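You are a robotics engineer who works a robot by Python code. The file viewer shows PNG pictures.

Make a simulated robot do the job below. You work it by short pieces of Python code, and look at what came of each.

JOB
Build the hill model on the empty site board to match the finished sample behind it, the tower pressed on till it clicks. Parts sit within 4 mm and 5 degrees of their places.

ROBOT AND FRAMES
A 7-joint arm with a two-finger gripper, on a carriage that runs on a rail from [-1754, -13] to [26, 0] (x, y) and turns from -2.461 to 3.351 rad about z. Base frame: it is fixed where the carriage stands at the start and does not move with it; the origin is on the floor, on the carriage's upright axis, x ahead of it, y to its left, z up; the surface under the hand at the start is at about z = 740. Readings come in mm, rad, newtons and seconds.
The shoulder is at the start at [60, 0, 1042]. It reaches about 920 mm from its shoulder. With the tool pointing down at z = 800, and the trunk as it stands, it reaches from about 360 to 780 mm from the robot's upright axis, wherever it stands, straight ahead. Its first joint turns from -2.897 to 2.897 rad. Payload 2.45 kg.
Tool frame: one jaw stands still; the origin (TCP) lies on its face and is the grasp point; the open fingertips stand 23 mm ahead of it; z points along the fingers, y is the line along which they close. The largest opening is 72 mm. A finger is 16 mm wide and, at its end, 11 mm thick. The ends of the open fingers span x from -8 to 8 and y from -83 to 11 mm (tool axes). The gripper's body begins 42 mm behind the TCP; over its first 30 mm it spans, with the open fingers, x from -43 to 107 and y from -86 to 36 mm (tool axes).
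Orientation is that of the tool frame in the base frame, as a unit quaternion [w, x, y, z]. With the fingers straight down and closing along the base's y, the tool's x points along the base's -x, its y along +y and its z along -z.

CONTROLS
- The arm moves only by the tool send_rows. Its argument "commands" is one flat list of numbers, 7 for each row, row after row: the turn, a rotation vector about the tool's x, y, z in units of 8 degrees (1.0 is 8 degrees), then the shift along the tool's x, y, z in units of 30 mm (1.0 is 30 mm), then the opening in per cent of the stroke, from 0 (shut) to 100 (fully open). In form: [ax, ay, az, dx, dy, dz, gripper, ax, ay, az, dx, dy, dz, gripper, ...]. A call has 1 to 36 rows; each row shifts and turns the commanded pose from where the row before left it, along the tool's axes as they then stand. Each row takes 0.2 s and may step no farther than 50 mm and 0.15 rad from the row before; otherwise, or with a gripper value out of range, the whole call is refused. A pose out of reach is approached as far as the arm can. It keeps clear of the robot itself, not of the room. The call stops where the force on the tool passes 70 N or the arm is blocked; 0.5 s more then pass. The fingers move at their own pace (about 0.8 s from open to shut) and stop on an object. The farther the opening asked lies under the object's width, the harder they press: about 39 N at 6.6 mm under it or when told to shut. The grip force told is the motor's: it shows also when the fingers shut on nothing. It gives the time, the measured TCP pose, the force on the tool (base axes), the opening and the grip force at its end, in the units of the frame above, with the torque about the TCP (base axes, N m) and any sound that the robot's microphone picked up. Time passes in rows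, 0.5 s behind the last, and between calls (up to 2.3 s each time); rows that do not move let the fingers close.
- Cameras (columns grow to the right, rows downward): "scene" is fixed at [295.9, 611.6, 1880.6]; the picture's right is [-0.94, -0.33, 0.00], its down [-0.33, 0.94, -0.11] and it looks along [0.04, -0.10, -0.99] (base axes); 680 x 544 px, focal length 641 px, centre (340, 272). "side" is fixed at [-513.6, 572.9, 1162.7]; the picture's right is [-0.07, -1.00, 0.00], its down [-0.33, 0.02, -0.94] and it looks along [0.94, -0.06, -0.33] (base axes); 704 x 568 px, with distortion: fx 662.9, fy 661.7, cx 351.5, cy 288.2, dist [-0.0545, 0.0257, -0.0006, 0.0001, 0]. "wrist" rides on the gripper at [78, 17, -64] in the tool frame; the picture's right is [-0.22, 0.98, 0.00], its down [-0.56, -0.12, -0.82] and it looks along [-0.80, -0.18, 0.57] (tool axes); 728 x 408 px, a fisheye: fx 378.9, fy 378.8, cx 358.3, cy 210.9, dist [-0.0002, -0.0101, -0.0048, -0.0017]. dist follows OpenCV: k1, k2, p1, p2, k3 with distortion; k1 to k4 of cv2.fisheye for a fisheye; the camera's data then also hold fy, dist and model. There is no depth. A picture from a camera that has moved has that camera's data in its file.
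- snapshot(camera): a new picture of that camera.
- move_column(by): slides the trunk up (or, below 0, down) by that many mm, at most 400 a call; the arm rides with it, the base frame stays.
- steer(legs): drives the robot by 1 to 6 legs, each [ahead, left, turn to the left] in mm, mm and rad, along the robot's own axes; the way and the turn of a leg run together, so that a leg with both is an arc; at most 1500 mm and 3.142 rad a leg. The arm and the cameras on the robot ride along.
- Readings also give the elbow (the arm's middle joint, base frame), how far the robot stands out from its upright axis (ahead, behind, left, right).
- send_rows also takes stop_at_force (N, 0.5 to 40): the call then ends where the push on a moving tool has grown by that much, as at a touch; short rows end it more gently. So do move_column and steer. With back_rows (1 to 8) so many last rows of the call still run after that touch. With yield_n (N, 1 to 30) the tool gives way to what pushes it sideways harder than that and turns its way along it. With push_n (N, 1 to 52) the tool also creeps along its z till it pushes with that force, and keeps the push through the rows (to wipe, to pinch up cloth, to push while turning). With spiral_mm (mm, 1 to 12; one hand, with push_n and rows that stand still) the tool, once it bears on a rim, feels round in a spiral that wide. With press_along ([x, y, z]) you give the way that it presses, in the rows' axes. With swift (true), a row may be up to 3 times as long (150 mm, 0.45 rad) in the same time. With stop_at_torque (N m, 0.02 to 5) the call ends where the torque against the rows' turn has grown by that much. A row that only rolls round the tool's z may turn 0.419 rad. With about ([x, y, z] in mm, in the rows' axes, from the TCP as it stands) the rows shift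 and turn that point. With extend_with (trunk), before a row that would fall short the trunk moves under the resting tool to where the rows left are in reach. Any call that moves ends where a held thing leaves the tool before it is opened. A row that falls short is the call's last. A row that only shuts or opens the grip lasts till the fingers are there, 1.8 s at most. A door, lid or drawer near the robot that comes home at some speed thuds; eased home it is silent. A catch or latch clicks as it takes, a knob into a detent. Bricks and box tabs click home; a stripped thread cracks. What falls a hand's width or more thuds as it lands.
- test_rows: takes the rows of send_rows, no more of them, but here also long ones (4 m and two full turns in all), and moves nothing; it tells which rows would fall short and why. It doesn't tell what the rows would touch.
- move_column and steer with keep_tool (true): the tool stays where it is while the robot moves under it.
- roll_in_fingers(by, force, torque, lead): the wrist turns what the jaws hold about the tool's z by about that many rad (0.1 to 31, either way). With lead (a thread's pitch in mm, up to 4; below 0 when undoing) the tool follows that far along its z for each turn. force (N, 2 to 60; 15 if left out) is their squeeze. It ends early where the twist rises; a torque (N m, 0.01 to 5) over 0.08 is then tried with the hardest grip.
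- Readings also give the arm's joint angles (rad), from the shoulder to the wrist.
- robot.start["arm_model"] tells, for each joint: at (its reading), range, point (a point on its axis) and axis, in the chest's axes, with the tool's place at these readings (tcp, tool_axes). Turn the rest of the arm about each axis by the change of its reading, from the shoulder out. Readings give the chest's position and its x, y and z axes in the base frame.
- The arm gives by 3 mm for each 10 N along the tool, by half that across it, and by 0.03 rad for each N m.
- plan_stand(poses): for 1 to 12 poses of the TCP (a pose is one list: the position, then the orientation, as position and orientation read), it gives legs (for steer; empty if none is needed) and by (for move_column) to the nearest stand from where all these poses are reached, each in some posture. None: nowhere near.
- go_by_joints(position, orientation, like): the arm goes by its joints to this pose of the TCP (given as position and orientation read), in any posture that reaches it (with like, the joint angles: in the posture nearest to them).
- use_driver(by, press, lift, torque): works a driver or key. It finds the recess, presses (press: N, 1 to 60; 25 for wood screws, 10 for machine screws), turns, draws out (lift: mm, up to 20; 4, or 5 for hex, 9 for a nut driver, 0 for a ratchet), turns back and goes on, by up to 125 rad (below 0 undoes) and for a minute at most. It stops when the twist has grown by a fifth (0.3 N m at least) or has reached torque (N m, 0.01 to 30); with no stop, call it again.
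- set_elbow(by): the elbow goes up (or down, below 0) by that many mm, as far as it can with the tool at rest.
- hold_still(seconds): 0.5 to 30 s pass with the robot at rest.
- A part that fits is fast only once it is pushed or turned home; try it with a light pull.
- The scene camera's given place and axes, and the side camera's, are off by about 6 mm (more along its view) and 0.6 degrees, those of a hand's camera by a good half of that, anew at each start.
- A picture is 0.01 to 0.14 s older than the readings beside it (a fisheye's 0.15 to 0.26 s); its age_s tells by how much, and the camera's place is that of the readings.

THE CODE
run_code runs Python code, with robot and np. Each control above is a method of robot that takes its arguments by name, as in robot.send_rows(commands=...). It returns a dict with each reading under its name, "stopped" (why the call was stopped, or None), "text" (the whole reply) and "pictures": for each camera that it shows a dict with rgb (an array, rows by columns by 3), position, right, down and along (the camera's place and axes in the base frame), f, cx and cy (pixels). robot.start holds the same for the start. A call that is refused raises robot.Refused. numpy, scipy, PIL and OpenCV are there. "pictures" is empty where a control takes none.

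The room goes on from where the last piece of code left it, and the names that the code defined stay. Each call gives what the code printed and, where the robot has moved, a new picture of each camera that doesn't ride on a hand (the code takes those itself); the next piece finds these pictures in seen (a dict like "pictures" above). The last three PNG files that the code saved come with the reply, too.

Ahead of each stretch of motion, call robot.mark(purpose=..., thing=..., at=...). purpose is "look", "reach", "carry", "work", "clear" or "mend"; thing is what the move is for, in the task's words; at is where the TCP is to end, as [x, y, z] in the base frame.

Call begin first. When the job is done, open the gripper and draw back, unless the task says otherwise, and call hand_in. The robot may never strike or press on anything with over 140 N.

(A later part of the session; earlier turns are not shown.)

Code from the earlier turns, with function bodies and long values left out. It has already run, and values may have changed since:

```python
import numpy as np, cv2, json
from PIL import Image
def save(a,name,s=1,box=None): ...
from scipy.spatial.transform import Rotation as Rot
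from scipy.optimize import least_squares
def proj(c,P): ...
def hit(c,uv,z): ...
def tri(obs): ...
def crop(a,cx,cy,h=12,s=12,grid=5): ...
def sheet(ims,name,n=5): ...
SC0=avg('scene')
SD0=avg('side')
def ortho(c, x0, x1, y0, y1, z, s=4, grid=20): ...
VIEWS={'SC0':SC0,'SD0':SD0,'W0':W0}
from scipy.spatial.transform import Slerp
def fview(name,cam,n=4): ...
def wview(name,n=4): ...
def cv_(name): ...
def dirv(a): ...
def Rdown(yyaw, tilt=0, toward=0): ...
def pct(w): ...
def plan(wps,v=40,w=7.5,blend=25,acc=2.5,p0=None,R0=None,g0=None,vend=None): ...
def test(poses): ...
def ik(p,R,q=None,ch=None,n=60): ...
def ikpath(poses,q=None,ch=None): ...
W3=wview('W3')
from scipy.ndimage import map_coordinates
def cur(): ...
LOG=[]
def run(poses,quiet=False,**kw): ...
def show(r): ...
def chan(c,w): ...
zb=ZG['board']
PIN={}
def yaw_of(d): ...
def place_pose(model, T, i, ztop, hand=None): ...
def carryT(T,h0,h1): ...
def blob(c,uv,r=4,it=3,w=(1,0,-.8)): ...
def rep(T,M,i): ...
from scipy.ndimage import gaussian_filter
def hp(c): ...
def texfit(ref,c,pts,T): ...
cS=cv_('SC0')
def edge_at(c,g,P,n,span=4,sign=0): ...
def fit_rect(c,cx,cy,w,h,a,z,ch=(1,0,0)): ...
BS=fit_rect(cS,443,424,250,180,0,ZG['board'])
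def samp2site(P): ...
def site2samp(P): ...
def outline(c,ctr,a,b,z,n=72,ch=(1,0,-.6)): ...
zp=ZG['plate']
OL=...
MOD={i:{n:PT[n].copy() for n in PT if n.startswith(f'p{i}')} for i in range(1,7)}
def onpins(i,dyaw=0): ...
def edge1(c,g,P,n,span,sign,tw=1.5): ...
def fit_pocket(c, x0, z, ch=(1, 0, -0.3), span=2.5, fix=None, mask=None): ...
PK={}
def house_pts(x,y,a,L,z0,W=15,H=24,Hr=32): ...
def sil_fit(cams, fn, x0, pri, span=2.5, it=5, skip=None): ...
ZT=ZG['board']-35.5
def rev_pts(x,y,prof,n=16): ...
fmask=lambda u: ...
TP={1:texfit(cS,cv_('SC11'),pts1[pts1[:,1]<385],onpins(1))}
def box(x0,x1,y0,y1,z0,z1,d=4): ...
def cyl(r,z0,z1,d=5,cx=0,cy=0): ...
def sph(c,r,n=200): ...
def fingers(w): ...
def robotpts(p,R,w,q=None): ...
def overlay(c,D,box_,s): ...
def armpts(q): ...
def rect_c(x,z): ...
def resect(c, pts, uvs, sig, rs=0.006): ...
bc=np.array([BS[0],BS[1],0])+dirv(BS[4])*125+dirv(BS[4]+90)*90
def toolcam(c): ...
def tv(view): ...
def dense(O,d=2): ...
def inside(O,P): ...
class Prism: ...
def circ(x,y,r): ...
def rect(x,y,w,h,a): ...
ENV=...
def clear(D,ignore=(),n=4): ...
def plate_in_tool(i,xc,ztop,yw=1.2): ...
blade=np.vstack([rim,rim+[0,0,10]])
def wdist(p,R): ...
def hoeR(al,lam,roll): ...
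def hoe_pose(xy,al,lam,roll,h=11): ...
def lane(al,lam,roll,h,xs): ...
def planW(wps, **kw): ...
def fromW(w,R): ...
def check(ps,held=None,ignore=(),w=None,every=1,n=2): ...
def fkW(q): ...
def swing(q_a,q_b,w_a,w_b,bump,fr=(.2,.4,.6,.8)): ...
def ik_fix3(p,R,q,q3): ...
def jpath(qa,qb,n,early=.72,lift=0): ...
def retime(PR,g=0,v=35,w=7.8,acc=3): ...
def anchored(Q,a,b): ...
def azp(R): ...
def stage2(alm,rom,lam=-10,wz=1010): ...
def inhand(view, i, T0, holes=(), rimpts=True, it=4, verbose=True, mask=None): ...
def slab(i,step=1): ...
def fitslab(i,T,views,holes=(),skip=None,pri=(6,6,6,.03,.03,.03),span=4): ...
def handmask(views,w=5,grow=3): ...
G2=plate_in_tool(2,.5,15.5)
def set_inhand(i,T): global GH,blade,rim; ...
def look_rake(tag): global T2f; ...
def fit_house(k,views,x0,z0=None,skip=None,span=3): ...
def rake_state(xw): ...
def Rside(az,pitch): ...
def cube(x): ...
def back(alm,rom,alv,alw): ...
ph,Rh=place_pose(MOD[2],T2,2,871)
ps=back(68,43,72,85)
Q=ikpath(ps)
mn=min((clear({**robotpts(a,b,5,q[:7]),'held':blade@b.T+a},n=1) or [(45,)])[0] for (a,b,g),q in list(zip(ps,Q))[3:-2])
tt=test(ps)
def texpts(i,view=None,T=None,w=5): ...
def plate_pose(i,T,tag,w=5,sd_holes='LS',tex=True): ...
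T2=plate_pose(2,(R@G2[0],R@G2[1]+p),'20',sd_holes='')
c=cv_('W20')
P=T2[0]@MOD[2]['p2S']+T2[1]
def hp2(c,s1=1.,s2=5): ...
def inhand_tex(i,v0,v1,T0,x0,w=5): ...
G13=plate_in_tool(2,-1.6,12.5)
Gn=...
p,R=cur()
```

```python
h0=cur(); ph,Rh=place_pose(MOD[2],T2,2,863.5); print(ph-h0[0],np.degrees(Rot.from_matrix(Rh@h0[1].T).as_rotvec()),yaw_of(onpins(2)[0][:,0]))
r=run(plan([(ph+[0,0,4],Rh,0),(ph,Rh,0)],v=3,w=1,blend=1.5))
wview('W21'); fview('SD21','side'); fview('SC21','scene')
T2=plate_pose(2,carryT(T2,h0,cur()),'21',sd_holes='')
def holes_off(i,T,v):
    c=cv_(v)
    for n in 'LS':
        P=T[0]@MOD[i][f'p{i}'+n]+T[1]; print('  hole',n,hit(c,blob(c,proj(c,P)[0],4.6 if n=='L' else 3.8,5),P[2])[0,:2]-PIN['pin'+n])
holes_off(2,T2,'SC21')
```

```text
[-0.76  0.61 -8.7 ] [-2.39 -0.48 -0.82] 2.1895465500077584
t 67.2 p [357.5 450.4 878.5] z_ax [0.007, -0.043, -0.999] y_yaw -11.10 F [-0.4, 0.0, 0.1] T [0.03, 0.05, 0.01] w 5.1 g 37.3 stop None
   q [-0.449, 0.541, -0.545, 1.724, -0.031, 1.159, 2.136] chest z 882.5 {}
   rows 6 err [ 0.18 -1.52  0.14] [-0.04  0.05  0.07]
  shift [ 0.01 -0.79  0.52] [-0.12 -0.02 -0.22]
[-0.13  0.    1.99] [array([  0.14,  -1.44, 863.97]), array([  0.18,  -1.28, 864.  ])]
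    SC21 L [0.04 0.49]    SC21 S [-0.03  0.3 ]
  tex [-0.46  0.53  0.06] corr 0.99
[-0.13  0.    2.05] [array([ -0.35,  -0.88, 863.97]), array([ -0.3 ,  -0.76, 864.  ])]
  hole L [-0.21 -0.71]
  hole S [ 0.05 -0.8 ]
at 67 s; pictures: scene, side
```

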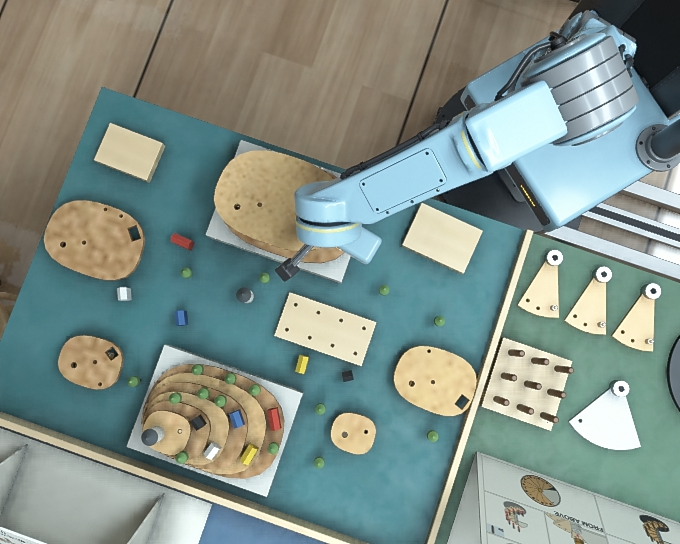

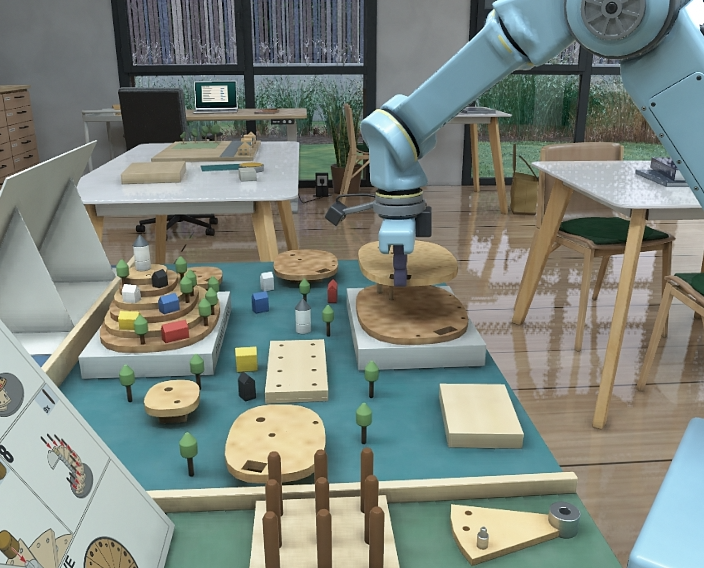

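```python
p,R=cur(); pa=p+[0,.45,0]; pe=pa+[0,0,zb+20+.2-864]
robot.mark(purpose='carry',thing='second plate of the hill',at=[float(x) for x in pe])
r=run(plan([(pa-[0,0,1.5],R,0,2),(pa-[0,0,22],R,0,2.8),(pe,R,0,5)],v=5,w=.6,blend=1),stop_at_force=5)
fview('SD22','side'); fview('SC22','scene'); print(pe)
sheet([cv2.resize(VIEWS['SC22']['rgb'][130:290,190:390],None,fx=3,fy=3,interpolation=cv2.INTER_CUBIC),cv2.resize(VIEWS['SD22']['rgb'][220:380,320:520],None,fx=3,fy=3,interpolation=cv2.INTER_CUBIC)],'a.png',2)
```

```text
t 71.8 p [358.1 452.1 811.7] z_ax [0.007, -0.041, -0.999] y_yaw -11.27 F [0.8, 0.2, 1.2] T [0.04, 0.01, 0.0] w 4.9 g 36.9 stop stopped in row 19: the force on the tool changed by as much as was asked; the commanded pose now lies on the row's line, as far along as the tool got
   q [-0.424, 0.637, -0.508, 1.792, 0.098, 0.976, 2.142] chest z 882.5 {'stopped in row 19': "the force on the tool changed by as much as was asked; the commanded pose now lies on the row's line, as far along as the tool got"}
   rows 19 err [0.72 0.2  1.55] [ 0.14  0.01 -0.11]
[357.38 451.9  810.15]
at 72 s; pictures: scene, side, a.png
```

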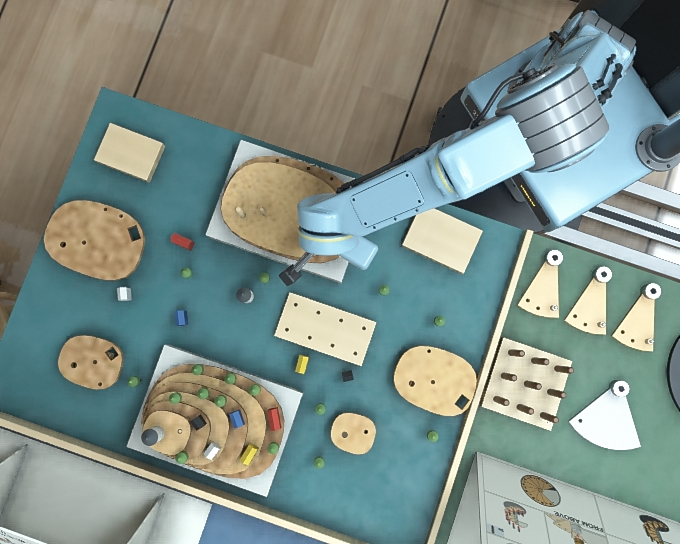

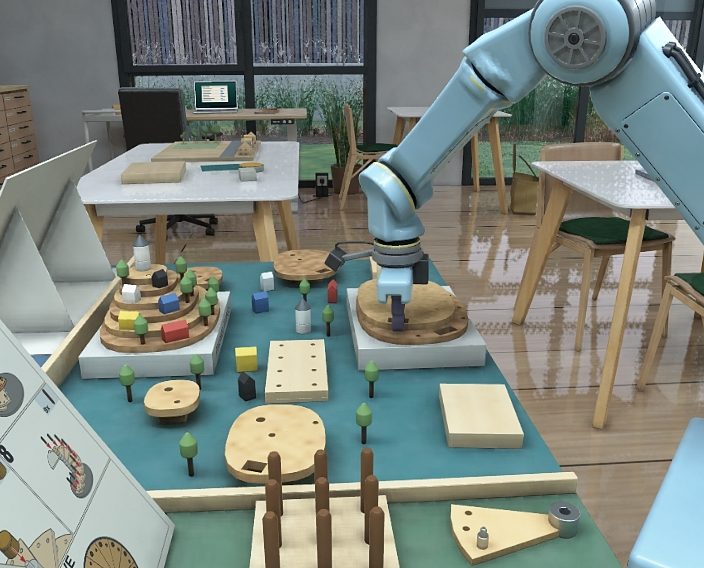

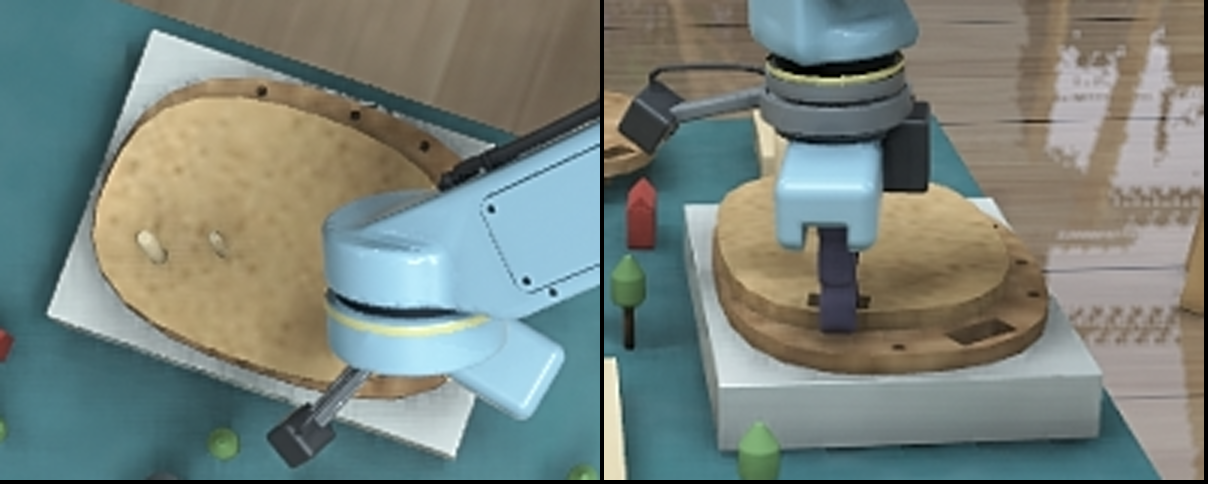

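```python
TP[2]=texfit(cS,cv_('SC22'),texpts(2,'SC22',onpins(2)),onpins(2)); rep(TP[2],MOD[2],2); dy=yaw_of(TP[2][0][:,0])-yaw_of(onpins(2)[0][:,0]); print('yaw off',dy)
ENV['h2']=Prism(OL[2]@TP[2][0].T+TP[2][1],zb,zb+20)
n3=dirv(PK[3][4]); R3=Rdown(PK[3][4],22.5,PK[3][4]); edge3=np.array([*PK[3][:2],zp])-n3*8.2
def tilted_pinch(edge,R,gap,depth): return edge+R[:,1]*(gap-1.1)+R[:,2]*(depth-23)
pg=tilted_pinch(edge3,R3,1.3,9.5); hov=pg-R3[:,2]*24; print(pg,wdist(pg,R3),wdist(hov,R3),clear(robotpts(pg,R3,16,ik(pg,R3,np.array([.2,1.2,-.2,.5,0,1.3,1.]))[0]),n=6))
if abs(dy)<.7:
    p,R=cur(); ya=R[:,1]*[1,1,0]
    robot.mark(purpose='clear',thing='second plate of the hill',at=[float(x) for x in p+[0,0,28]])
    r=run([(p,R,pct(13)),(p+ya*.8,R,pct(15)),(p+ya*.9+[0,0,4],R,pct(15)),(p+ya*.9+[0,0,14],R,pct(15)),(p+ya*.9+[0,0,28],R,pct(16))])
    wview('W23')
    ps=planW([([410,455,898],Rdown(-2),pct(16)),([570,490,898],Rdown(28,10,40),pct(16)),(hov-R3[:,2]*25,R3,pct(16)),(hov,R3,pct(16),12)],v=34,blend=[45,45,12]); check(ps,every=4); tt=test(ps); print(tt)
    robot.mark(purpose='reach',thing='third plate of the hill',at=[float(x) for x in hov])
    if tt.startswith('every'):
        r=run(ps); wview('W24'); fview('SD24','side'); fview('SC24','scene'); sheet([VIEWS['W23']['rgb'],VIEWS['W24']['rgb']],'a.png',2)
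```

```text
tex [ 0.08 -0.07 -0.39] corr 0.88
[0.  0.  1.8] [array([  0.28,  -0.25, 795.55]), array([  0.26,   0.01, 795.54])]
yaw off -0.38966978298662935
[676.76 544.43 782.39] 725.3697957515997 718.7218466669647 [(-4.9, 'fix', 'p3'), (6.2, 'mov', 'p3'), (10.8, 'fix', 'b3'), (10.8, 'mov', 'table'), (21.1, 'fix', 'table'), (24.6, 'mov', 'red')]
t 73.7 p [358.1 452.4 840.6] z_ax [0.007, -0.041, -0.999] y_yaw -11.27 F [-0.4, -0.6, -0.6] T [0.0, 0.0, 0.0] w 15.1 g 0.0 stop None
   q [-0.438, 0.597, -0.531, 1.765, 0.045, 1.056, 2.136] chest z 882.5 {}
   rows 5 err [-0.88  0.48  0.9 ] [0. 0. 0.]
0 [365. 453. 848.] d 533 [-0.42  0.59 -0.53  1.74  0.03  1.08  2.11  0.  ] [(28.7, 'mov', 'h2'), (28.9, 'fix', 'h2')]
4 [470. 466. 897.] d 608 [-0.18  0.65 -0.43  1.41 -0.07  1.26  1.66  0.  ] [(34.3, 'fix', 'pinL'), (38.1, 'fix', 'pinS')]
8 [607. 506. 870.] d 686 [ 0.06  0.93 -0.29  0.95 -0.07  1.22  1.24  0.  ] [(38.9, 'body', 'pinL')]
12 [668. 537. 811.] d 717 [ 0.14  1.15 -0.24  0.66 -0.04  1.13  1.15  0.  ] [(20.3, 'fix', 'p3'), (21.8, 'mov', 'p3')]
13 [670. 539. 805.] d 719 [ 0.14  1.17 -0.24  0.63 -0.04  1.13  1.15  0.  ] [(13.3, 'fix', 'p3'), (15.5, 'mov', 'p3')]
every row is in reach
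t 76.8 p [668.8 539.2 804.7] z_ax [0.292, 0.241, -0.926] y_yaw 39.99 F [0.1, 0.0, -0.6] T [0.02, -0.01, -0.03] w 15.1 g 0.0 stop None
   q [0.136, 1.178, -0.251, 0.62, -0.031, 1.141, 1.147] chest z 882.5 {}
   rows 14 err [-0.91  0.65  0.14] [-0.31  0.09  0.08]
at 77 s; pictures: scene, side, a.png
```

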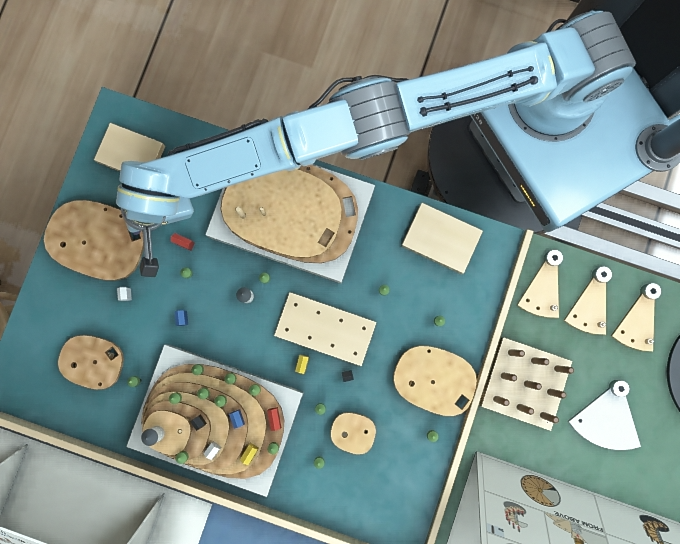

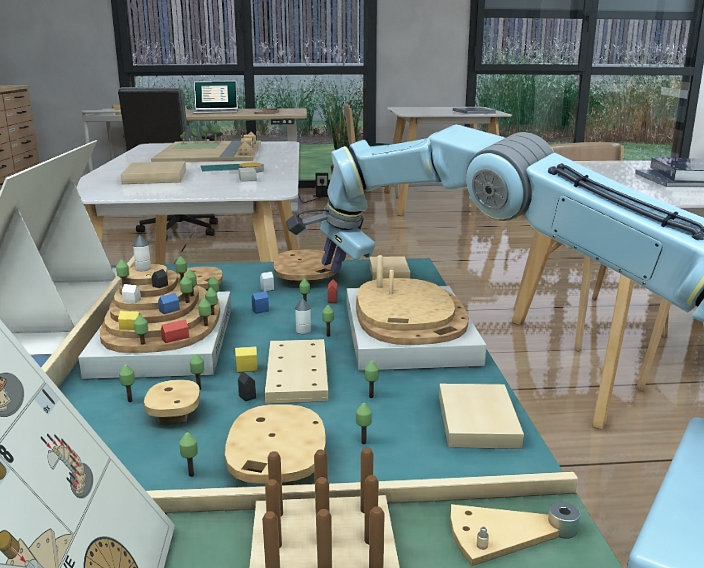

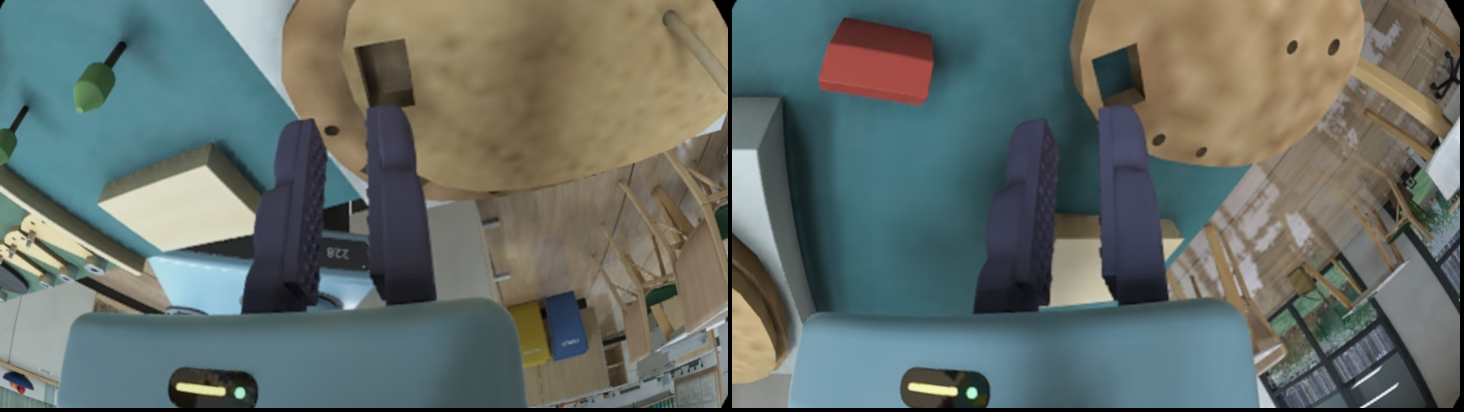

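```python
I0=(np.eye(3),np.zeros(3))
for i in (3,5): texfit(cS,cv_('SC22'),texpts(i),I0)
TP[2]=texfit(cS,cv_('SC24'),texpts(2),onpins(2)); rep(TP[2],MOD[2],2)
def hole_obs(c,P,dia):
    u0=proj(c,P)[0]; sc_=max(np.linalg.norm(proj(c,P+e)[0]-u0) for e in np.eye(3)[:2]); return blob(c,u0,dia/2*sc_+3.5,7)
def locate(view,i,T,names,extra=(),mask=fmask,rs=.004):
    c=cv_(view); x0=np.array([*(T[0]@[*PK[i][:2],zp]+T[1])[:2],PK[i][2],PK[i][3],PK[i][4]+yaw_of(T[0][:,0])]); z=(T[0]@[*PK[i][:2],zp]+T[1])[2]
    P=[T[0]@MOD[i][f'p{i}'+n]+T[1] for n in names]; U=[hole_obs(c,p_,10.5 if n=='L' else 7) for p_,n in zip(P,names)]; S=[.6]*len(P)
    for p_,u in extra: P.append(p_); U.append(u); S.append(.8)
    dx,c2=resect(c,np.array(P),np.array(U),S,rs); x=fit_pocket(c2,x0,z,mask=mask,span=2); print('  pocket seen',x,'map',x0); return dx,c2,x
dx,c2,x3=locate('W24',3,I0,['L','S','t1','t2'],[(bc+[0,0,zb],(52.5,149))])
Image.fromarray(np.hstack([overlay(c2,{'p':rect_c(x3,zp)},(340,25,440,125),5),overlay(c2,{'p':rect_c(BS,zb)[[2,2,2]]+[[0,0,0],[-8,0,0],[0,-8,0]]},(10,85,110,185),5)])).save('a.png')
```

```text
tex [-0.    0.   -0.01] corr 1.00
  tex [-0.01 -0.01  0.  ] corr 1.00
  tex [-0.32  0.34 -0.32] corr 0.69
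[0.   0.   1.87] [array([ -0.16,  -0.01, 795.55]), array([ -0.16,   0.22, 795.54])]
  hand off by [-8.62 -0.42  9.  ] [ 0.2   0.47 -1.2 ] res [-0.3, 0.8, 0.3, 1.7, 6.7, -31.6, -2.3, -30.8, -0.7, 0.4]
  pocket seen [685.32 555.26  10.93  26.98  43.81] map [686.88 552.87  16.44  25.13  39.84]
at 77 s; pictures: a.png
```

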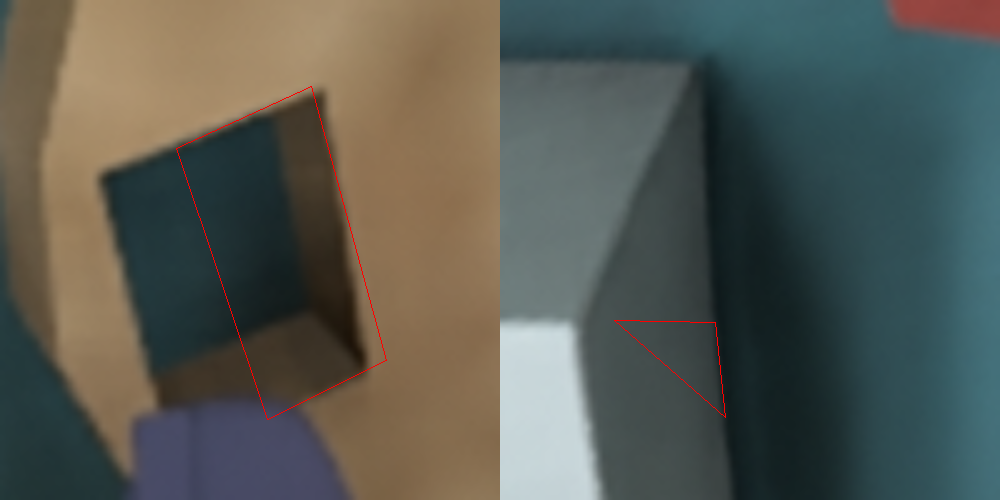

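```python
def darkblob(c,u,r):
    g=c['rgb'].astype(float)@np.array([.6,.4,0]); x0,y0=int(round(u[0])),int(round(u[1])); R=int(r)+6
    p=cv2.copyMakeBorder(g,R,R,R,R,cv2.BORDER_REPLICATE)[y0:y0+2*R+1,x0:x0+2*R+1]; ps_=gaussian_filter(p,1.); Y,X=np.mgrid[-R:R+1,-R:R+1]
    j=np.unravel_index(np.argmin(gaussian_filter(p,max(1,r/3))+(np.hypot(X,Y)>r*.8+2)*1e3),p.shape); lo=ps_[j]; bg=np.percentile(p,70); th=(lo+bg)/2+.08*(bg-lo)
    from scipy.ndimage import label,binary_fill_holes,binary_dilation
    lb,_=label(p<th); m=binary_fill_holes(lb==lb[j]); w=np.where(m,1.,np.where(binary_dilation(m),np.clip((bg-p)/(bg-th),0,1)*.5,0))
    return np.array([x0+(w*X).sum()/w.sum(),y0+(w*Y).sum()/w.sum()])
def hole_obs(c,P,dia):
    u0=proj(c,P)[0]; sc_=max(np.linalg.norm(proj(c,P+e)[0]-u0) for e in np.eye(3)[:2]); return darkblob(c,u0,dia/2*sc_+2)
c=cv_('W24')
for n in ('L','S','t1','t2'): P=MOD[3]['p3'+n]; print(n,proj(c,P),hole_obs(c,P,7))
dx,c2,x3=locate('W24',3,I0,['L','S','t1','t2'],[(bc+[0,0,zb],(25,148.8)),(bc+[0,0,ZT],(50.3,96.7))])
Image.fromarray(np.hstack([overlay(c2,{'p':rect_c(x3,zp)},(340,25,440,125),4)])).save('a.png')
```

```text
L [[604.42  54.69]] [601.18  47.44]
S [[562.31  55.39]] [559.76  46.8 ]
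t1 [[426.91 149.18]] [426.29 139.54]
t2 [[468.85 161.08]] [468.1 170. ]
  hand off by [-0.64 -2.29  4.07] [ 0.2   0.08 -0.22] res [0.1, 0.4, -0.3, 0.4, 0.1, -0.0, 0.1, -17.7, -0.5, 1.8, 0.2, -2.3]
  pocket seen [686.67 553.2   16.85  25.13  39.36] map [686.88 552.87  16.44  25.13  39.84]
at 77 s; pictures: a.png
```

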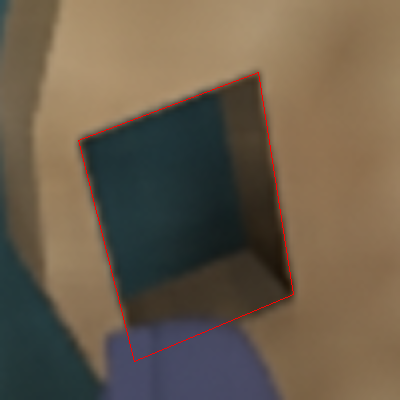

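```python
dx,c2,x3=locate('W24',3,I0,['L','S','t1'],[(bc+[0,0,zb],(25,148.8)),(bc+[0,0,ZT],(50.3,96.7)),(MOD[3]['p3t2'],darkblob(c,(469,152),4))])
n3=dirv(39.6); edge3=np.array([*x3[:2],zp])-n3*x3[2]/2; R3=Rdown(39.6,22.5,39.6)
pg=tilted_pinch(edge3,R3,1.2,9.3)-dx[:3]; R3c=Rot.from_rotvec(-dx[3:]).as_matrix()@R3; print(pg,wdist(pg,R3c),R3c.T@(pg-cur()[0]))
r=run(plan([(pg-R3[:,2]*13,R3c,pct(15)),(pg,R3c,pct(15),4)],v=6,blend=3),stop_at_force=4)
wview('W25'); c=cv_('W25'); save(VIEWS['W25']['rgb'],'a.png',4,(270,50,500,220))
dx2,c2,x3b=locate('W25',3,I0,['L','S'],[(MOD[3]['p3t1'],darkblob(c,proj(c,MOD[3]['p3t1']-dx[:3])[0],6)),(MOD[3]['p3t2'],darkblob(c,proj(c,MOD[3]['p3t2']-dx[:3])[0],4.5))],mask=lambda u:u[1]>100 and 362<u[0]<425)
```

```text
hand off by [-0.74 -2.37  4.13] [ 0.13  0.02 -0.21] res [0.1, 0.2, -0.3, 0.1, 0.2, -0.4, -0.4, 1.5, 0.3, -2.7, -0.2, 0.1]
  pocket seen [686.63 553.07  16.86  25.13  39.4 ] map [686.88 552.87  16.44  25.13  39.84]
[676.91 546.78 778.4 ] 726.7785195648796 [ 1.17  0.12 28.43]
t 78.9 p [675.1 546.5 778.7] z_ax [0.292, 0.241, -0.926] y_yaw 39.99 F [0.4, 1.0, -0.3] T [0.0, -0.02, 0.01] w 15.1 g 0.0 stop None
   q [0.145, 1.264, -0.255, 0.511, -0.035, 1.166, 1.155] chest z 882.5 {}
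   rows 8 err [-1.81 -0.28  0.3 ] [-0.18  0.11  0.1 ]
  hand off by [ 0.78 -2.11 -0.25] [-0.03 -0.02 -0.02] res [-0.1, 0.3, -0.1, -0.2, -0.5, 0.1, 1.3, -0.1]
Traceback (most recent call last):
  File "code65", line 7, in <module>
    dx2,c2,x3b=locate('W25',3,I0,['L','S'],[(MOD[3]['p3t1'],darkblob(c,proj(c,MOD[3]['p3t1']-dx[:3])[0],6)),(MOD[3]['p3t2'],darkblob(c,proj(c,MOD[3]['p3t2']-dx[:3])[0],4.5))],mask=lambda u:u[1]>100 and 362<u[0]<425)
               ~~~~~~^^^^^^^^^^^^^^^^^^^^^^^^^^^^^^^^^^^^^^^^^^^^^^^^^^^^^^^^^^^^^^^^^^^^^^^^^^^^^^^^^^^^^^^^^^^^^^^^^^^^^^^^^^^^^^^^^^^^^^^^^^^^^^^^^^^^^^^^^^^^^^^^^^^^^^^^^^^^^^^^^^^^^^^^^^^^^^^^^^^^^^^^^^^^^^^^^^
  File "code63", line 11, in locate
    dx,c2=resect(c,np.array(P),np.array(U),S,rs); x=fit_pocket(c2,x0,z,mask=mask,span=2); print('  pocket seen',x,'map',x0); return dx,c2,x
                                                    ~~~~~~~~~~^^^^^^^^^^^^^^^^^^^^^^^^^^
  File "code26", line 18, in fit_pocket
    s=least_squares(lambda d:np.append(A_@d-b,pri(d)),np.zeros(5),loss='soft_l1',f_scale=.2); x+=s.x
  File "code26", line 18, in <lambda>
    s=least_squares(lambda d:np.append(A_@d-b,pri(d)),np.zeros(5),loss='soft_l1',f_scale=.2); x+=s.x
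                                       ~~^~
ValueError: matmul: Input operand 1 has a mismatch in its core dimension 0, with gufunc signature (n?,k),(k,m?)->(n?,m?) (size 5 is different from 0)
at 79 s; pictures: scene, side, a.png
```

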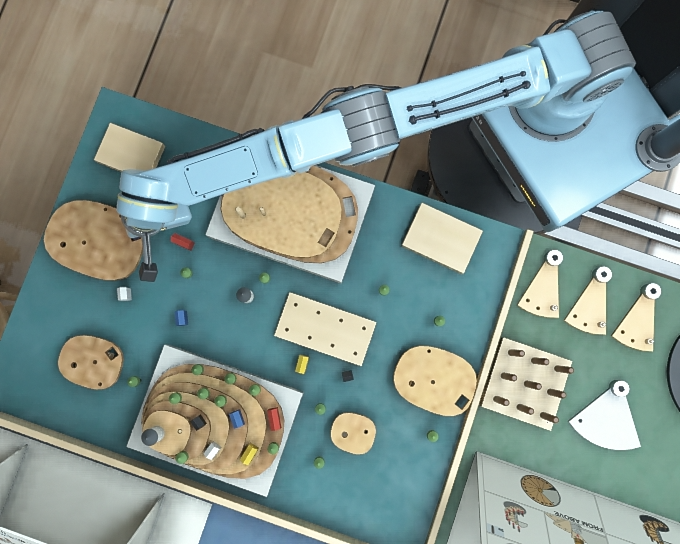

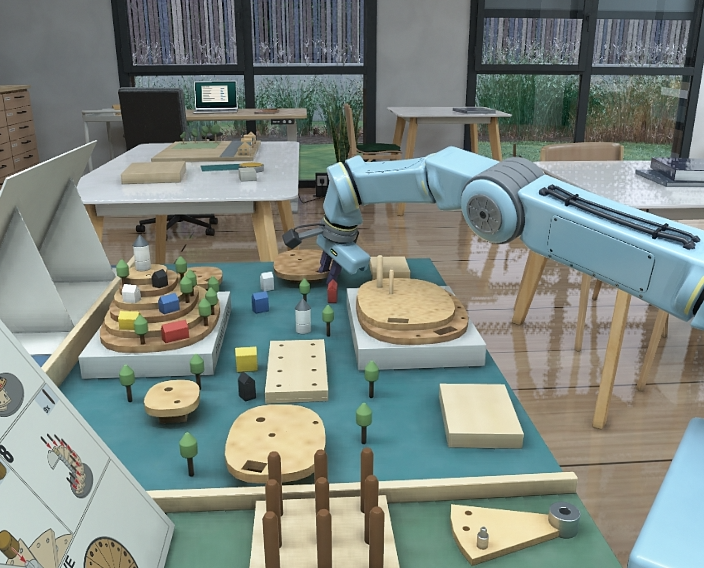

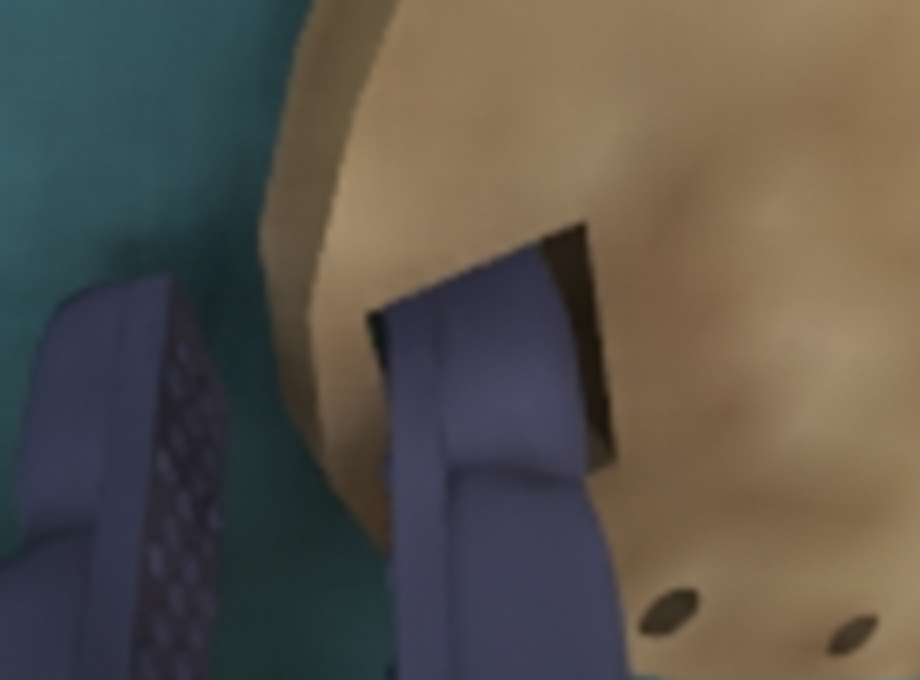

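```python
s=robot.snapshot(camera='wrist'); print(s['text'],s['taken'],s['pictures']['wrist']['age_s'])
wview('W26')
for v in ('W25','W26'):
    c=cv_(v); U=[darkblob(c,u,rr) for u,rr in (((437,203),7),((483,208),5))]+[hole_obs(c,MOD[3]['p3'+n],9) for n in 'LS']; print(v,np.array(U).ravel())
dx2,c2=resect(c,np.array([MOD[3]['p3'+n] for n in('t1','t2','L','S')]+list(rect_c(PK[3],zp)[[3,2,1]])),np.array(U+[(361.2,127.8),(416,104.8),(423.7,164.5)]),[.6]*4+[1]*3,.004)
p,R=cur(); print('edge in tool',R.T@(np.array([*PK[3][:2],zp])-n3*8.2-p-dx2[:3]))
print([(round(l[1]['time_s'],1)) for l in LOG[-6:]])
```

```text
taken  0.192
W25 [436.97 202.66 481.9  208.72 630.9   86.58 589.15  92.16]
W26 [436.97 202.65 481.93 208.72 630.88  86.57 589.15  92.17]
  hand off by [ 1.42 -2.13 -0.82] [ 0.12 -0.03 -0.04] res [-0.0, -0.2, -0.2, 0.0, 0.1, 0.2, 0.1, -0.1, 0.6, 0.5, -0.4, 0.1, -0.0, -0.6]
edge in tool [0.53 0.93 8.87]
[65.8, 67.2, 71.8, 73.7, 76.8, 78.9]
at 79 s; pictures: none, as the robot has not moved
```

```python
def still(ps,n=1): return ps+[ps[-1]]*n
p,R=cur(); pg=p-R[:,2]*3.6+R[:,1]*.2
r=run([(pg,R,pct(13)),(pg,R,pct(8)),(pg,R,0),(pg,R,0)]); wview('W27')
pl=pg+[-10,-8,34]
robot.mark(purpose='carry',thing='third plate of the hill',at=[float(x) for x in pl])
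r=run(still(plan([(pg+[-1,-1,10],R,0,6),(pl,R,0)],v=10,blend=5))); wview('W28'); fview('SD28','side'); fview('SC28','scene')
sheet([VIEWS['W27']['rgb'][:260,250:],VIEWS['W28']['rgb'][:260,250:],cv2.resize(VIEWS['SD28']['rgb'][190:320,230:469],None,fx=2,fy=2,interpolation=cv2.INTER_CUBIC)],'a.png',3)
```

```text
t 80.2 p [677.3 545.9 782. ] z_ax [0.291, 0.243, -0.925] y_yaw 39.85 F [0.9, -0.5, 0.6] T [-0.02, 0.05, 0.04] w 6.3 g 30.7 stop None
   q [0.145, 1.262, -0.257, 0.506, -0.038, 1.178, 1.152] chest z 882.5 {'mean force': [-0.19, -0.06, -0.07]}
   rows 4 err [ 2.   -0.02  0.08] [ 0.05  0.14 -0.01]
t 82.0 p [665.3 537.6 815.3] z_ax [0.292, 0.241, -0.926] y_yaw 39.99 F [-0.7, -0.8, -1.3] T [-0.03, 0.06, 0.01] w 6.3 g 31.6 stop None
   q [0.129, 1.15, -0.253, 0.651, -0.03, 1.14, 1.145] chest z 882.5 {}
   rows 8 err [ 0.   -0.32 -0.62] [-0.11  0.07  0.06]
at 82 s; pictures: scene, side, a.png
```

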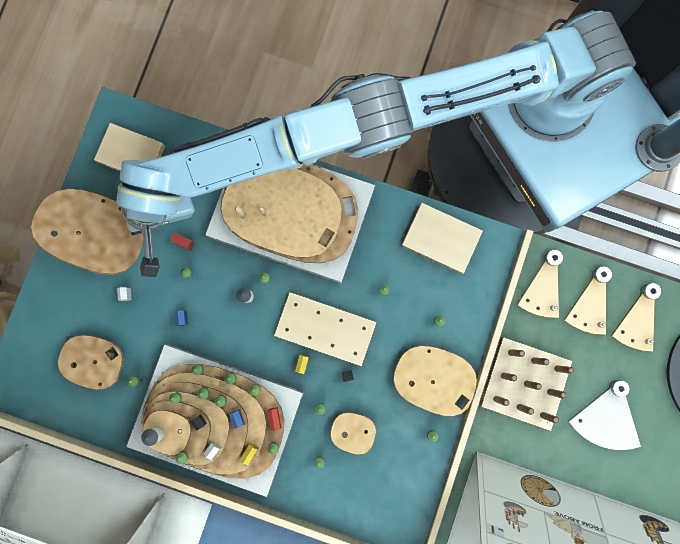

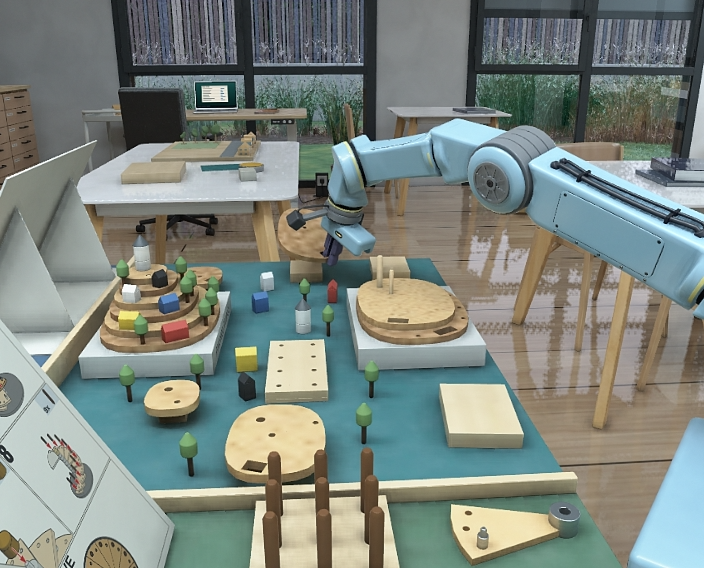

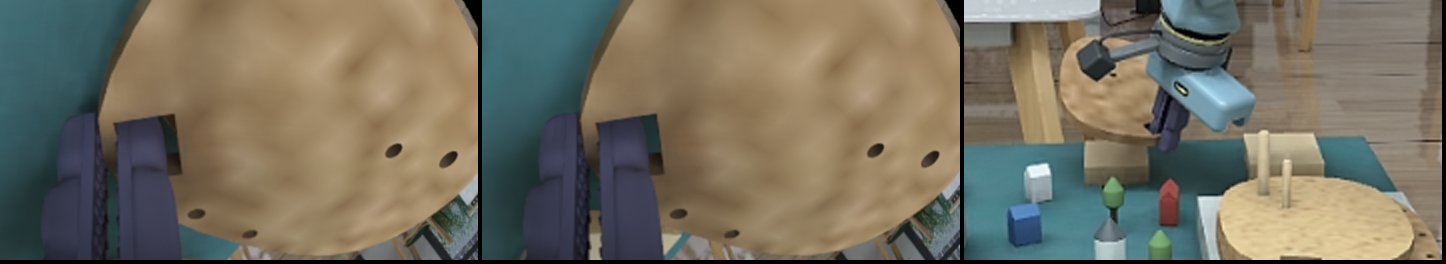

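```python
def inhand_holes(view,i,T0,uv):
    c=tv(view); pc=rect_c(PK[i],zp) if i<6 else None; ctr=np.array([0,0,15.]); P=np.array([MOD[i][f'p{i}'+n] if isinstance(n,str) else pc[n] for n in uv]); U=np.array(list(uv.values()))
    def TT(x): dR=Rot.from_rotvec(x[3:]).as_matrix(); return dR@T0[0],dR@(T0[1]-ctr)+ctr+x[:3]
    def f(x): R,t=TT(x); return np.concatenate([((proj(c,P@R.T+t)-U)/.7).ravel(),x[:3]/5,x[3:]/.1])
    s=least_squares(f,np.zeros(6)); print('  in hand',s.x[:3],np.degrees(s.x[3:]),'res',(s.fun[:-6]*.7).round(1)); return TT(s.x)
c=VIEWS['W28']
G3=inhand_holes('W28',3,plate_in_tool(3,0,12.5),{'L':darkblob(c,(698,159),9),'S':darkblob(c,(643,150),8),'t1':darkblob(c,(447,214),7),'t2':darkblob(c,(499,234),6),3:(364,122),2:(425,113.5),1:(431,173)})
p,R=cur(); T3=(R@G3[0],R@G3[1]+p); ph,Rh=place_pose(MOD[3],T3,3,868); print(ph,Rh[:,2],yaw_of(Rh[:,1]))
rim=dense(OL[3],3)@G3[0].T+G3[1]; blade=np.vstack([rim,rim-10*G3[0][:,2]]); del ENV['p3']
Rm=Slerp([0,1],Rot.from_matrix([R,Rh]))(.4).as_matrix()
ps=still(plan([([600,490,900],Rm,0),(ph+[0,0,14],Rh,0),(ph,Rh,0,6)],v=30,w=4,blend=[45,10])); check(ps,blade,every=3)
robot.mark(purpose='carry',thing='third plate of the hill',at=[float(x) for x in ph])
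h0=cur(); r=run(ps); wview('W29'); fview('SD29','side'); fview('SC29','scene')
T3=plate_pose(3,carryT(T3,h0,cur()),'29',sd_holes=''); holes_off(3,T3,'SC29')
```

```text
in hand [ 0.57  0.37 -1.83] [ 0.43 -0.1  -0.54] res [-0.   0.2  0.3 -0.2 -0.1  0.  -0.6  0.2  0.2  0.7 -0.6 -0.4  1.  -0.5]
[396.87 396.65 878.67] [ 0.    0.01 -1.  ] 39.15043136802504
0 [660. 534. 822.] d 714 [ 0.12  1.12 -0.26  0.69 -0.03  1.14  1.14  0.  ] [(36.8, 'held', 'red'), (37.6, 'mov', 'red')]
3 [616. 502. 878.] d 690 [ 0.08  0.92 -0.27  0.92 -0.08  1.23  1.1   0.  ] []
6 [546. 465. 898.] d 640 [ 0.01  0.73 -0.29  1.25 -0.1   1.2   1.12  0.  ] [(28.8, 'mov', 'pinL'), (32.9, 'held', 'pinL')]
9 [467. 429. 895.] d 576 [-0.08  0.56 -0.31  1.56 -0.11  1.12  1.18  0.  ] [(36.3, 'fix', 'pinS'), (38.8, 'mov', 'pinS')]
12 [401. 399. 892.] d 524 [-0.16  0.44 -0.32  1.78 -0.13  1.09  1.24  0.  ] [(34.0, 'held', 'pinL')]
15 [397. 397. 879.] d 516 [-0.16  0.45 -0.31  1.81 -0.11  1.05  1.25  0.  ] [(24.3, 'held', 'pinL')]
16 [397. 397. 879.] d 516 [-0.16  0.45 -0.31  1.81 -0.11  1.05  1.25  0.  ] [(24.3, 'held', 'pinL')]
t 85.6 p [396.6 394.9 877.6] z_ax [0.009, 0.014, -1.0] y_yaw 39.33 F [-0.5, -0.7, -0.7] T [-0.05, 0.01, 0.02] w 6.3 g 30.9 stop None
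   q [-0.138, 0.45, -0.29, 1.819, -0.105, 1.03, 1.26] chest z 882.5 {}
   rows 17 err [-0.27 -1.75 -1.07] [ 0.43 -0.23  0.18]
  shift [ 0.86 -1.7  -1.19] [ 0.37 -0.09 -0.01]
[ 0.58 -0.2  -0.07] [array([  0.7 ,  -2.35, 867.04]), array([  0.61,  -2.44, 866.71])]
    SC29 L [-0.05  0.59]    SC29 S [0.03 0.21]
  tex [-0.21  0.42  0.23] corr 0.99
[ 0.58 -0.2   0.16] [array([  0.41,  -1.76, 867.04]), array([  0.39,  -1.98, 866.71])]
  hole L [ 0.43 -1.42]
  hole S [ 0.45 -2.13]
at 86 s; pictures: scene, side
```

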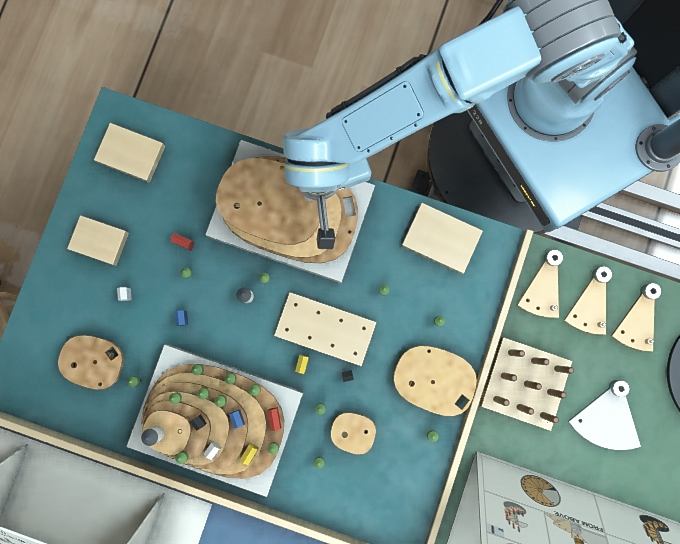

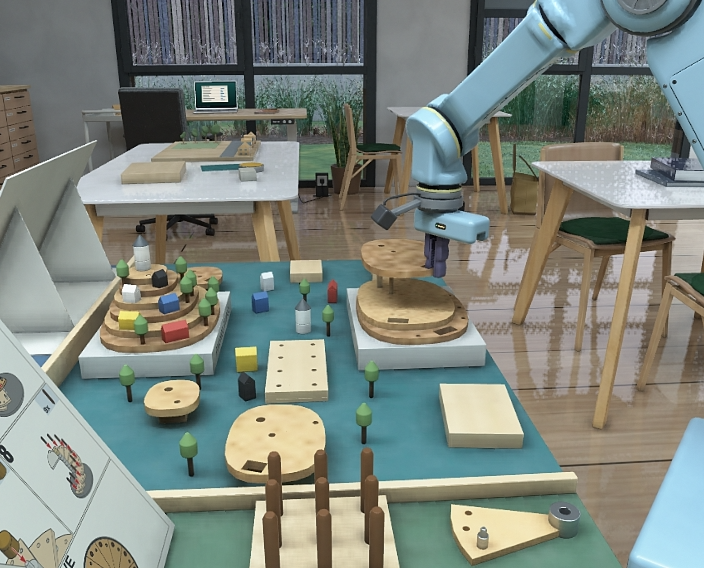

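```python
for k in PIN: PIN[k]=PIN[k]+[-.05,-.25]
p,R=cur(); ph,Rh=place_pose(MOD[3],T3,3,863); print(ph-p,np.degrees(Rot.from_matrix(Rh@R.T).as_rotvec()))
pe=ph+[0,0,zb+30+2.4-863]
robot.mark(purpose='carry',thing='third plate of the hill',at=[float(x) for x in pe])
r=run(plan([(ph,Rh,0,2),(ph-[0,0,22],Rh,0,2.8),(pe,Rh,0,5)],v=5,w=.6,blend=1),stop_at_force=5)
fview('SD30','side'); fview('SC30','scene'); print(pe)
sheet([cv2.resize(VIEWS['SC30']['rgb'][130:290,190:390],None,fx=3,fy=3,interpolation=cv2.INTER_CUBIC),cv2.resize(VIEWS['SD30']['rgb'][220:380,320:520],None,fx=3,fy=3,interpolation=cv2.INTER_CUBIC)],'a.png',2)
TP[3]=texfit(cS,cv_('SC30'),texpts(3,'SC30',onpins(3)),onpins(3)); rep(TP[3],MOD[3],3); print(yaw_of(onpins(3)[0][:,0]))
```

```text
[-0.72  2.28 -2.94] [-0.58  0.2  -0.31]
t 89.6 p [397.1 398.7 819.9] z_ax [0.001, 0.002, -1.0] y_yaw 38.82 F [0.2, 0.3, -0.1] T [-0.01, 0.03, 0.03] w 6.3 g 30.8 stop None
   q [-0.126, 0.545, -0.272, 1.866, -0.023, 0.88, 1.285] chest z 882.5 {}
   rows 18 err [ 1.08  0.61 -0.27] [ 0.13  0.13 -0.11]
[396.02 398.09 820.17]
  tex [1.43 0.02 0.04] corr 0.93
[ 0.    0.   -0.11] [array([  1.47,   0.08, 805.57]), array([  1.38,   0.01, 805.52])]
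-0.15036061879442283
at 90 s; pictures: scene, side, a.png
```

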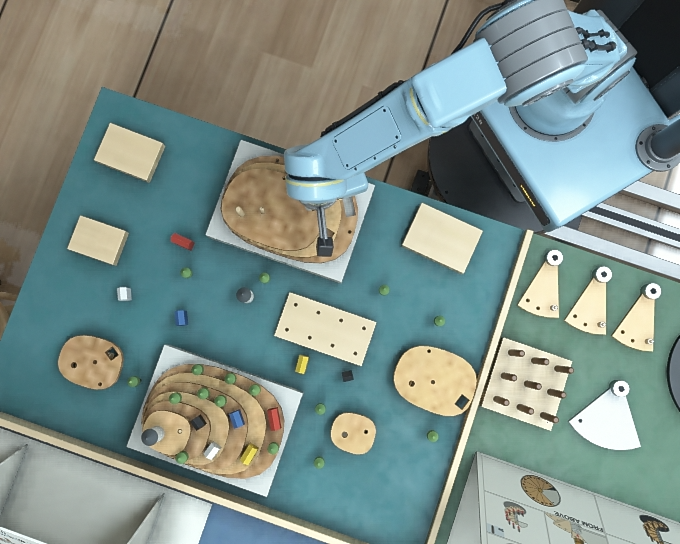

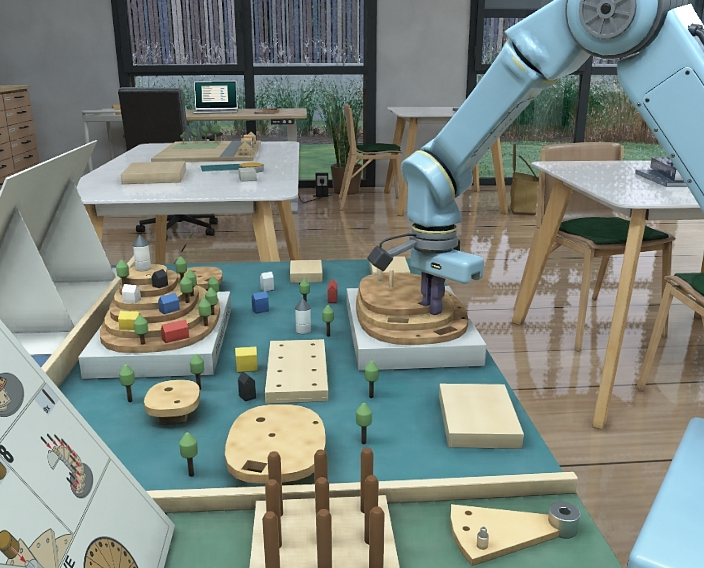

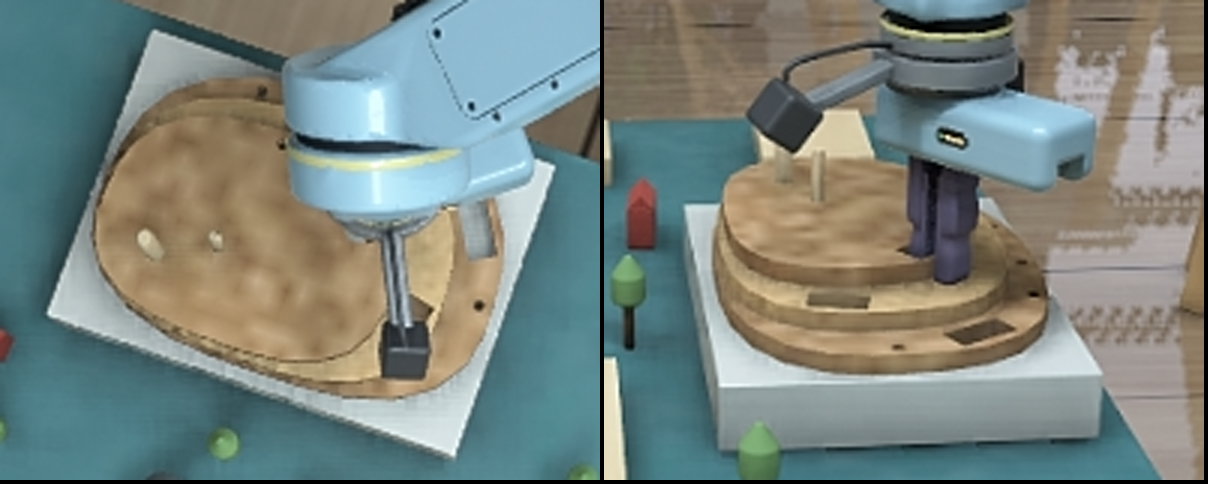

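```python
P=tri([(cv_('W3'),(281.5,117)),(cv_('SC0'),B_(1350,499) if False else (260+1350/5-.4+1.5,130+500/5-.4))]) if False else None
ims=[crop(W3['rgb'],268,100,24,8,10),crop(SD0['rgb'],570,483,24,8,10),crop(SC0['rgb'],528,232,24,8,10)]
sheet(ims,'a.png',3)
sheet([ortho(cv_(v),15,85,600,670,z,6,10) for v,z in (('SC0',765),('W1',765),('W2',765),('SD0',765))],'b.png',4)
```

```text
at 90 s; pictures: a.png, b.png
```

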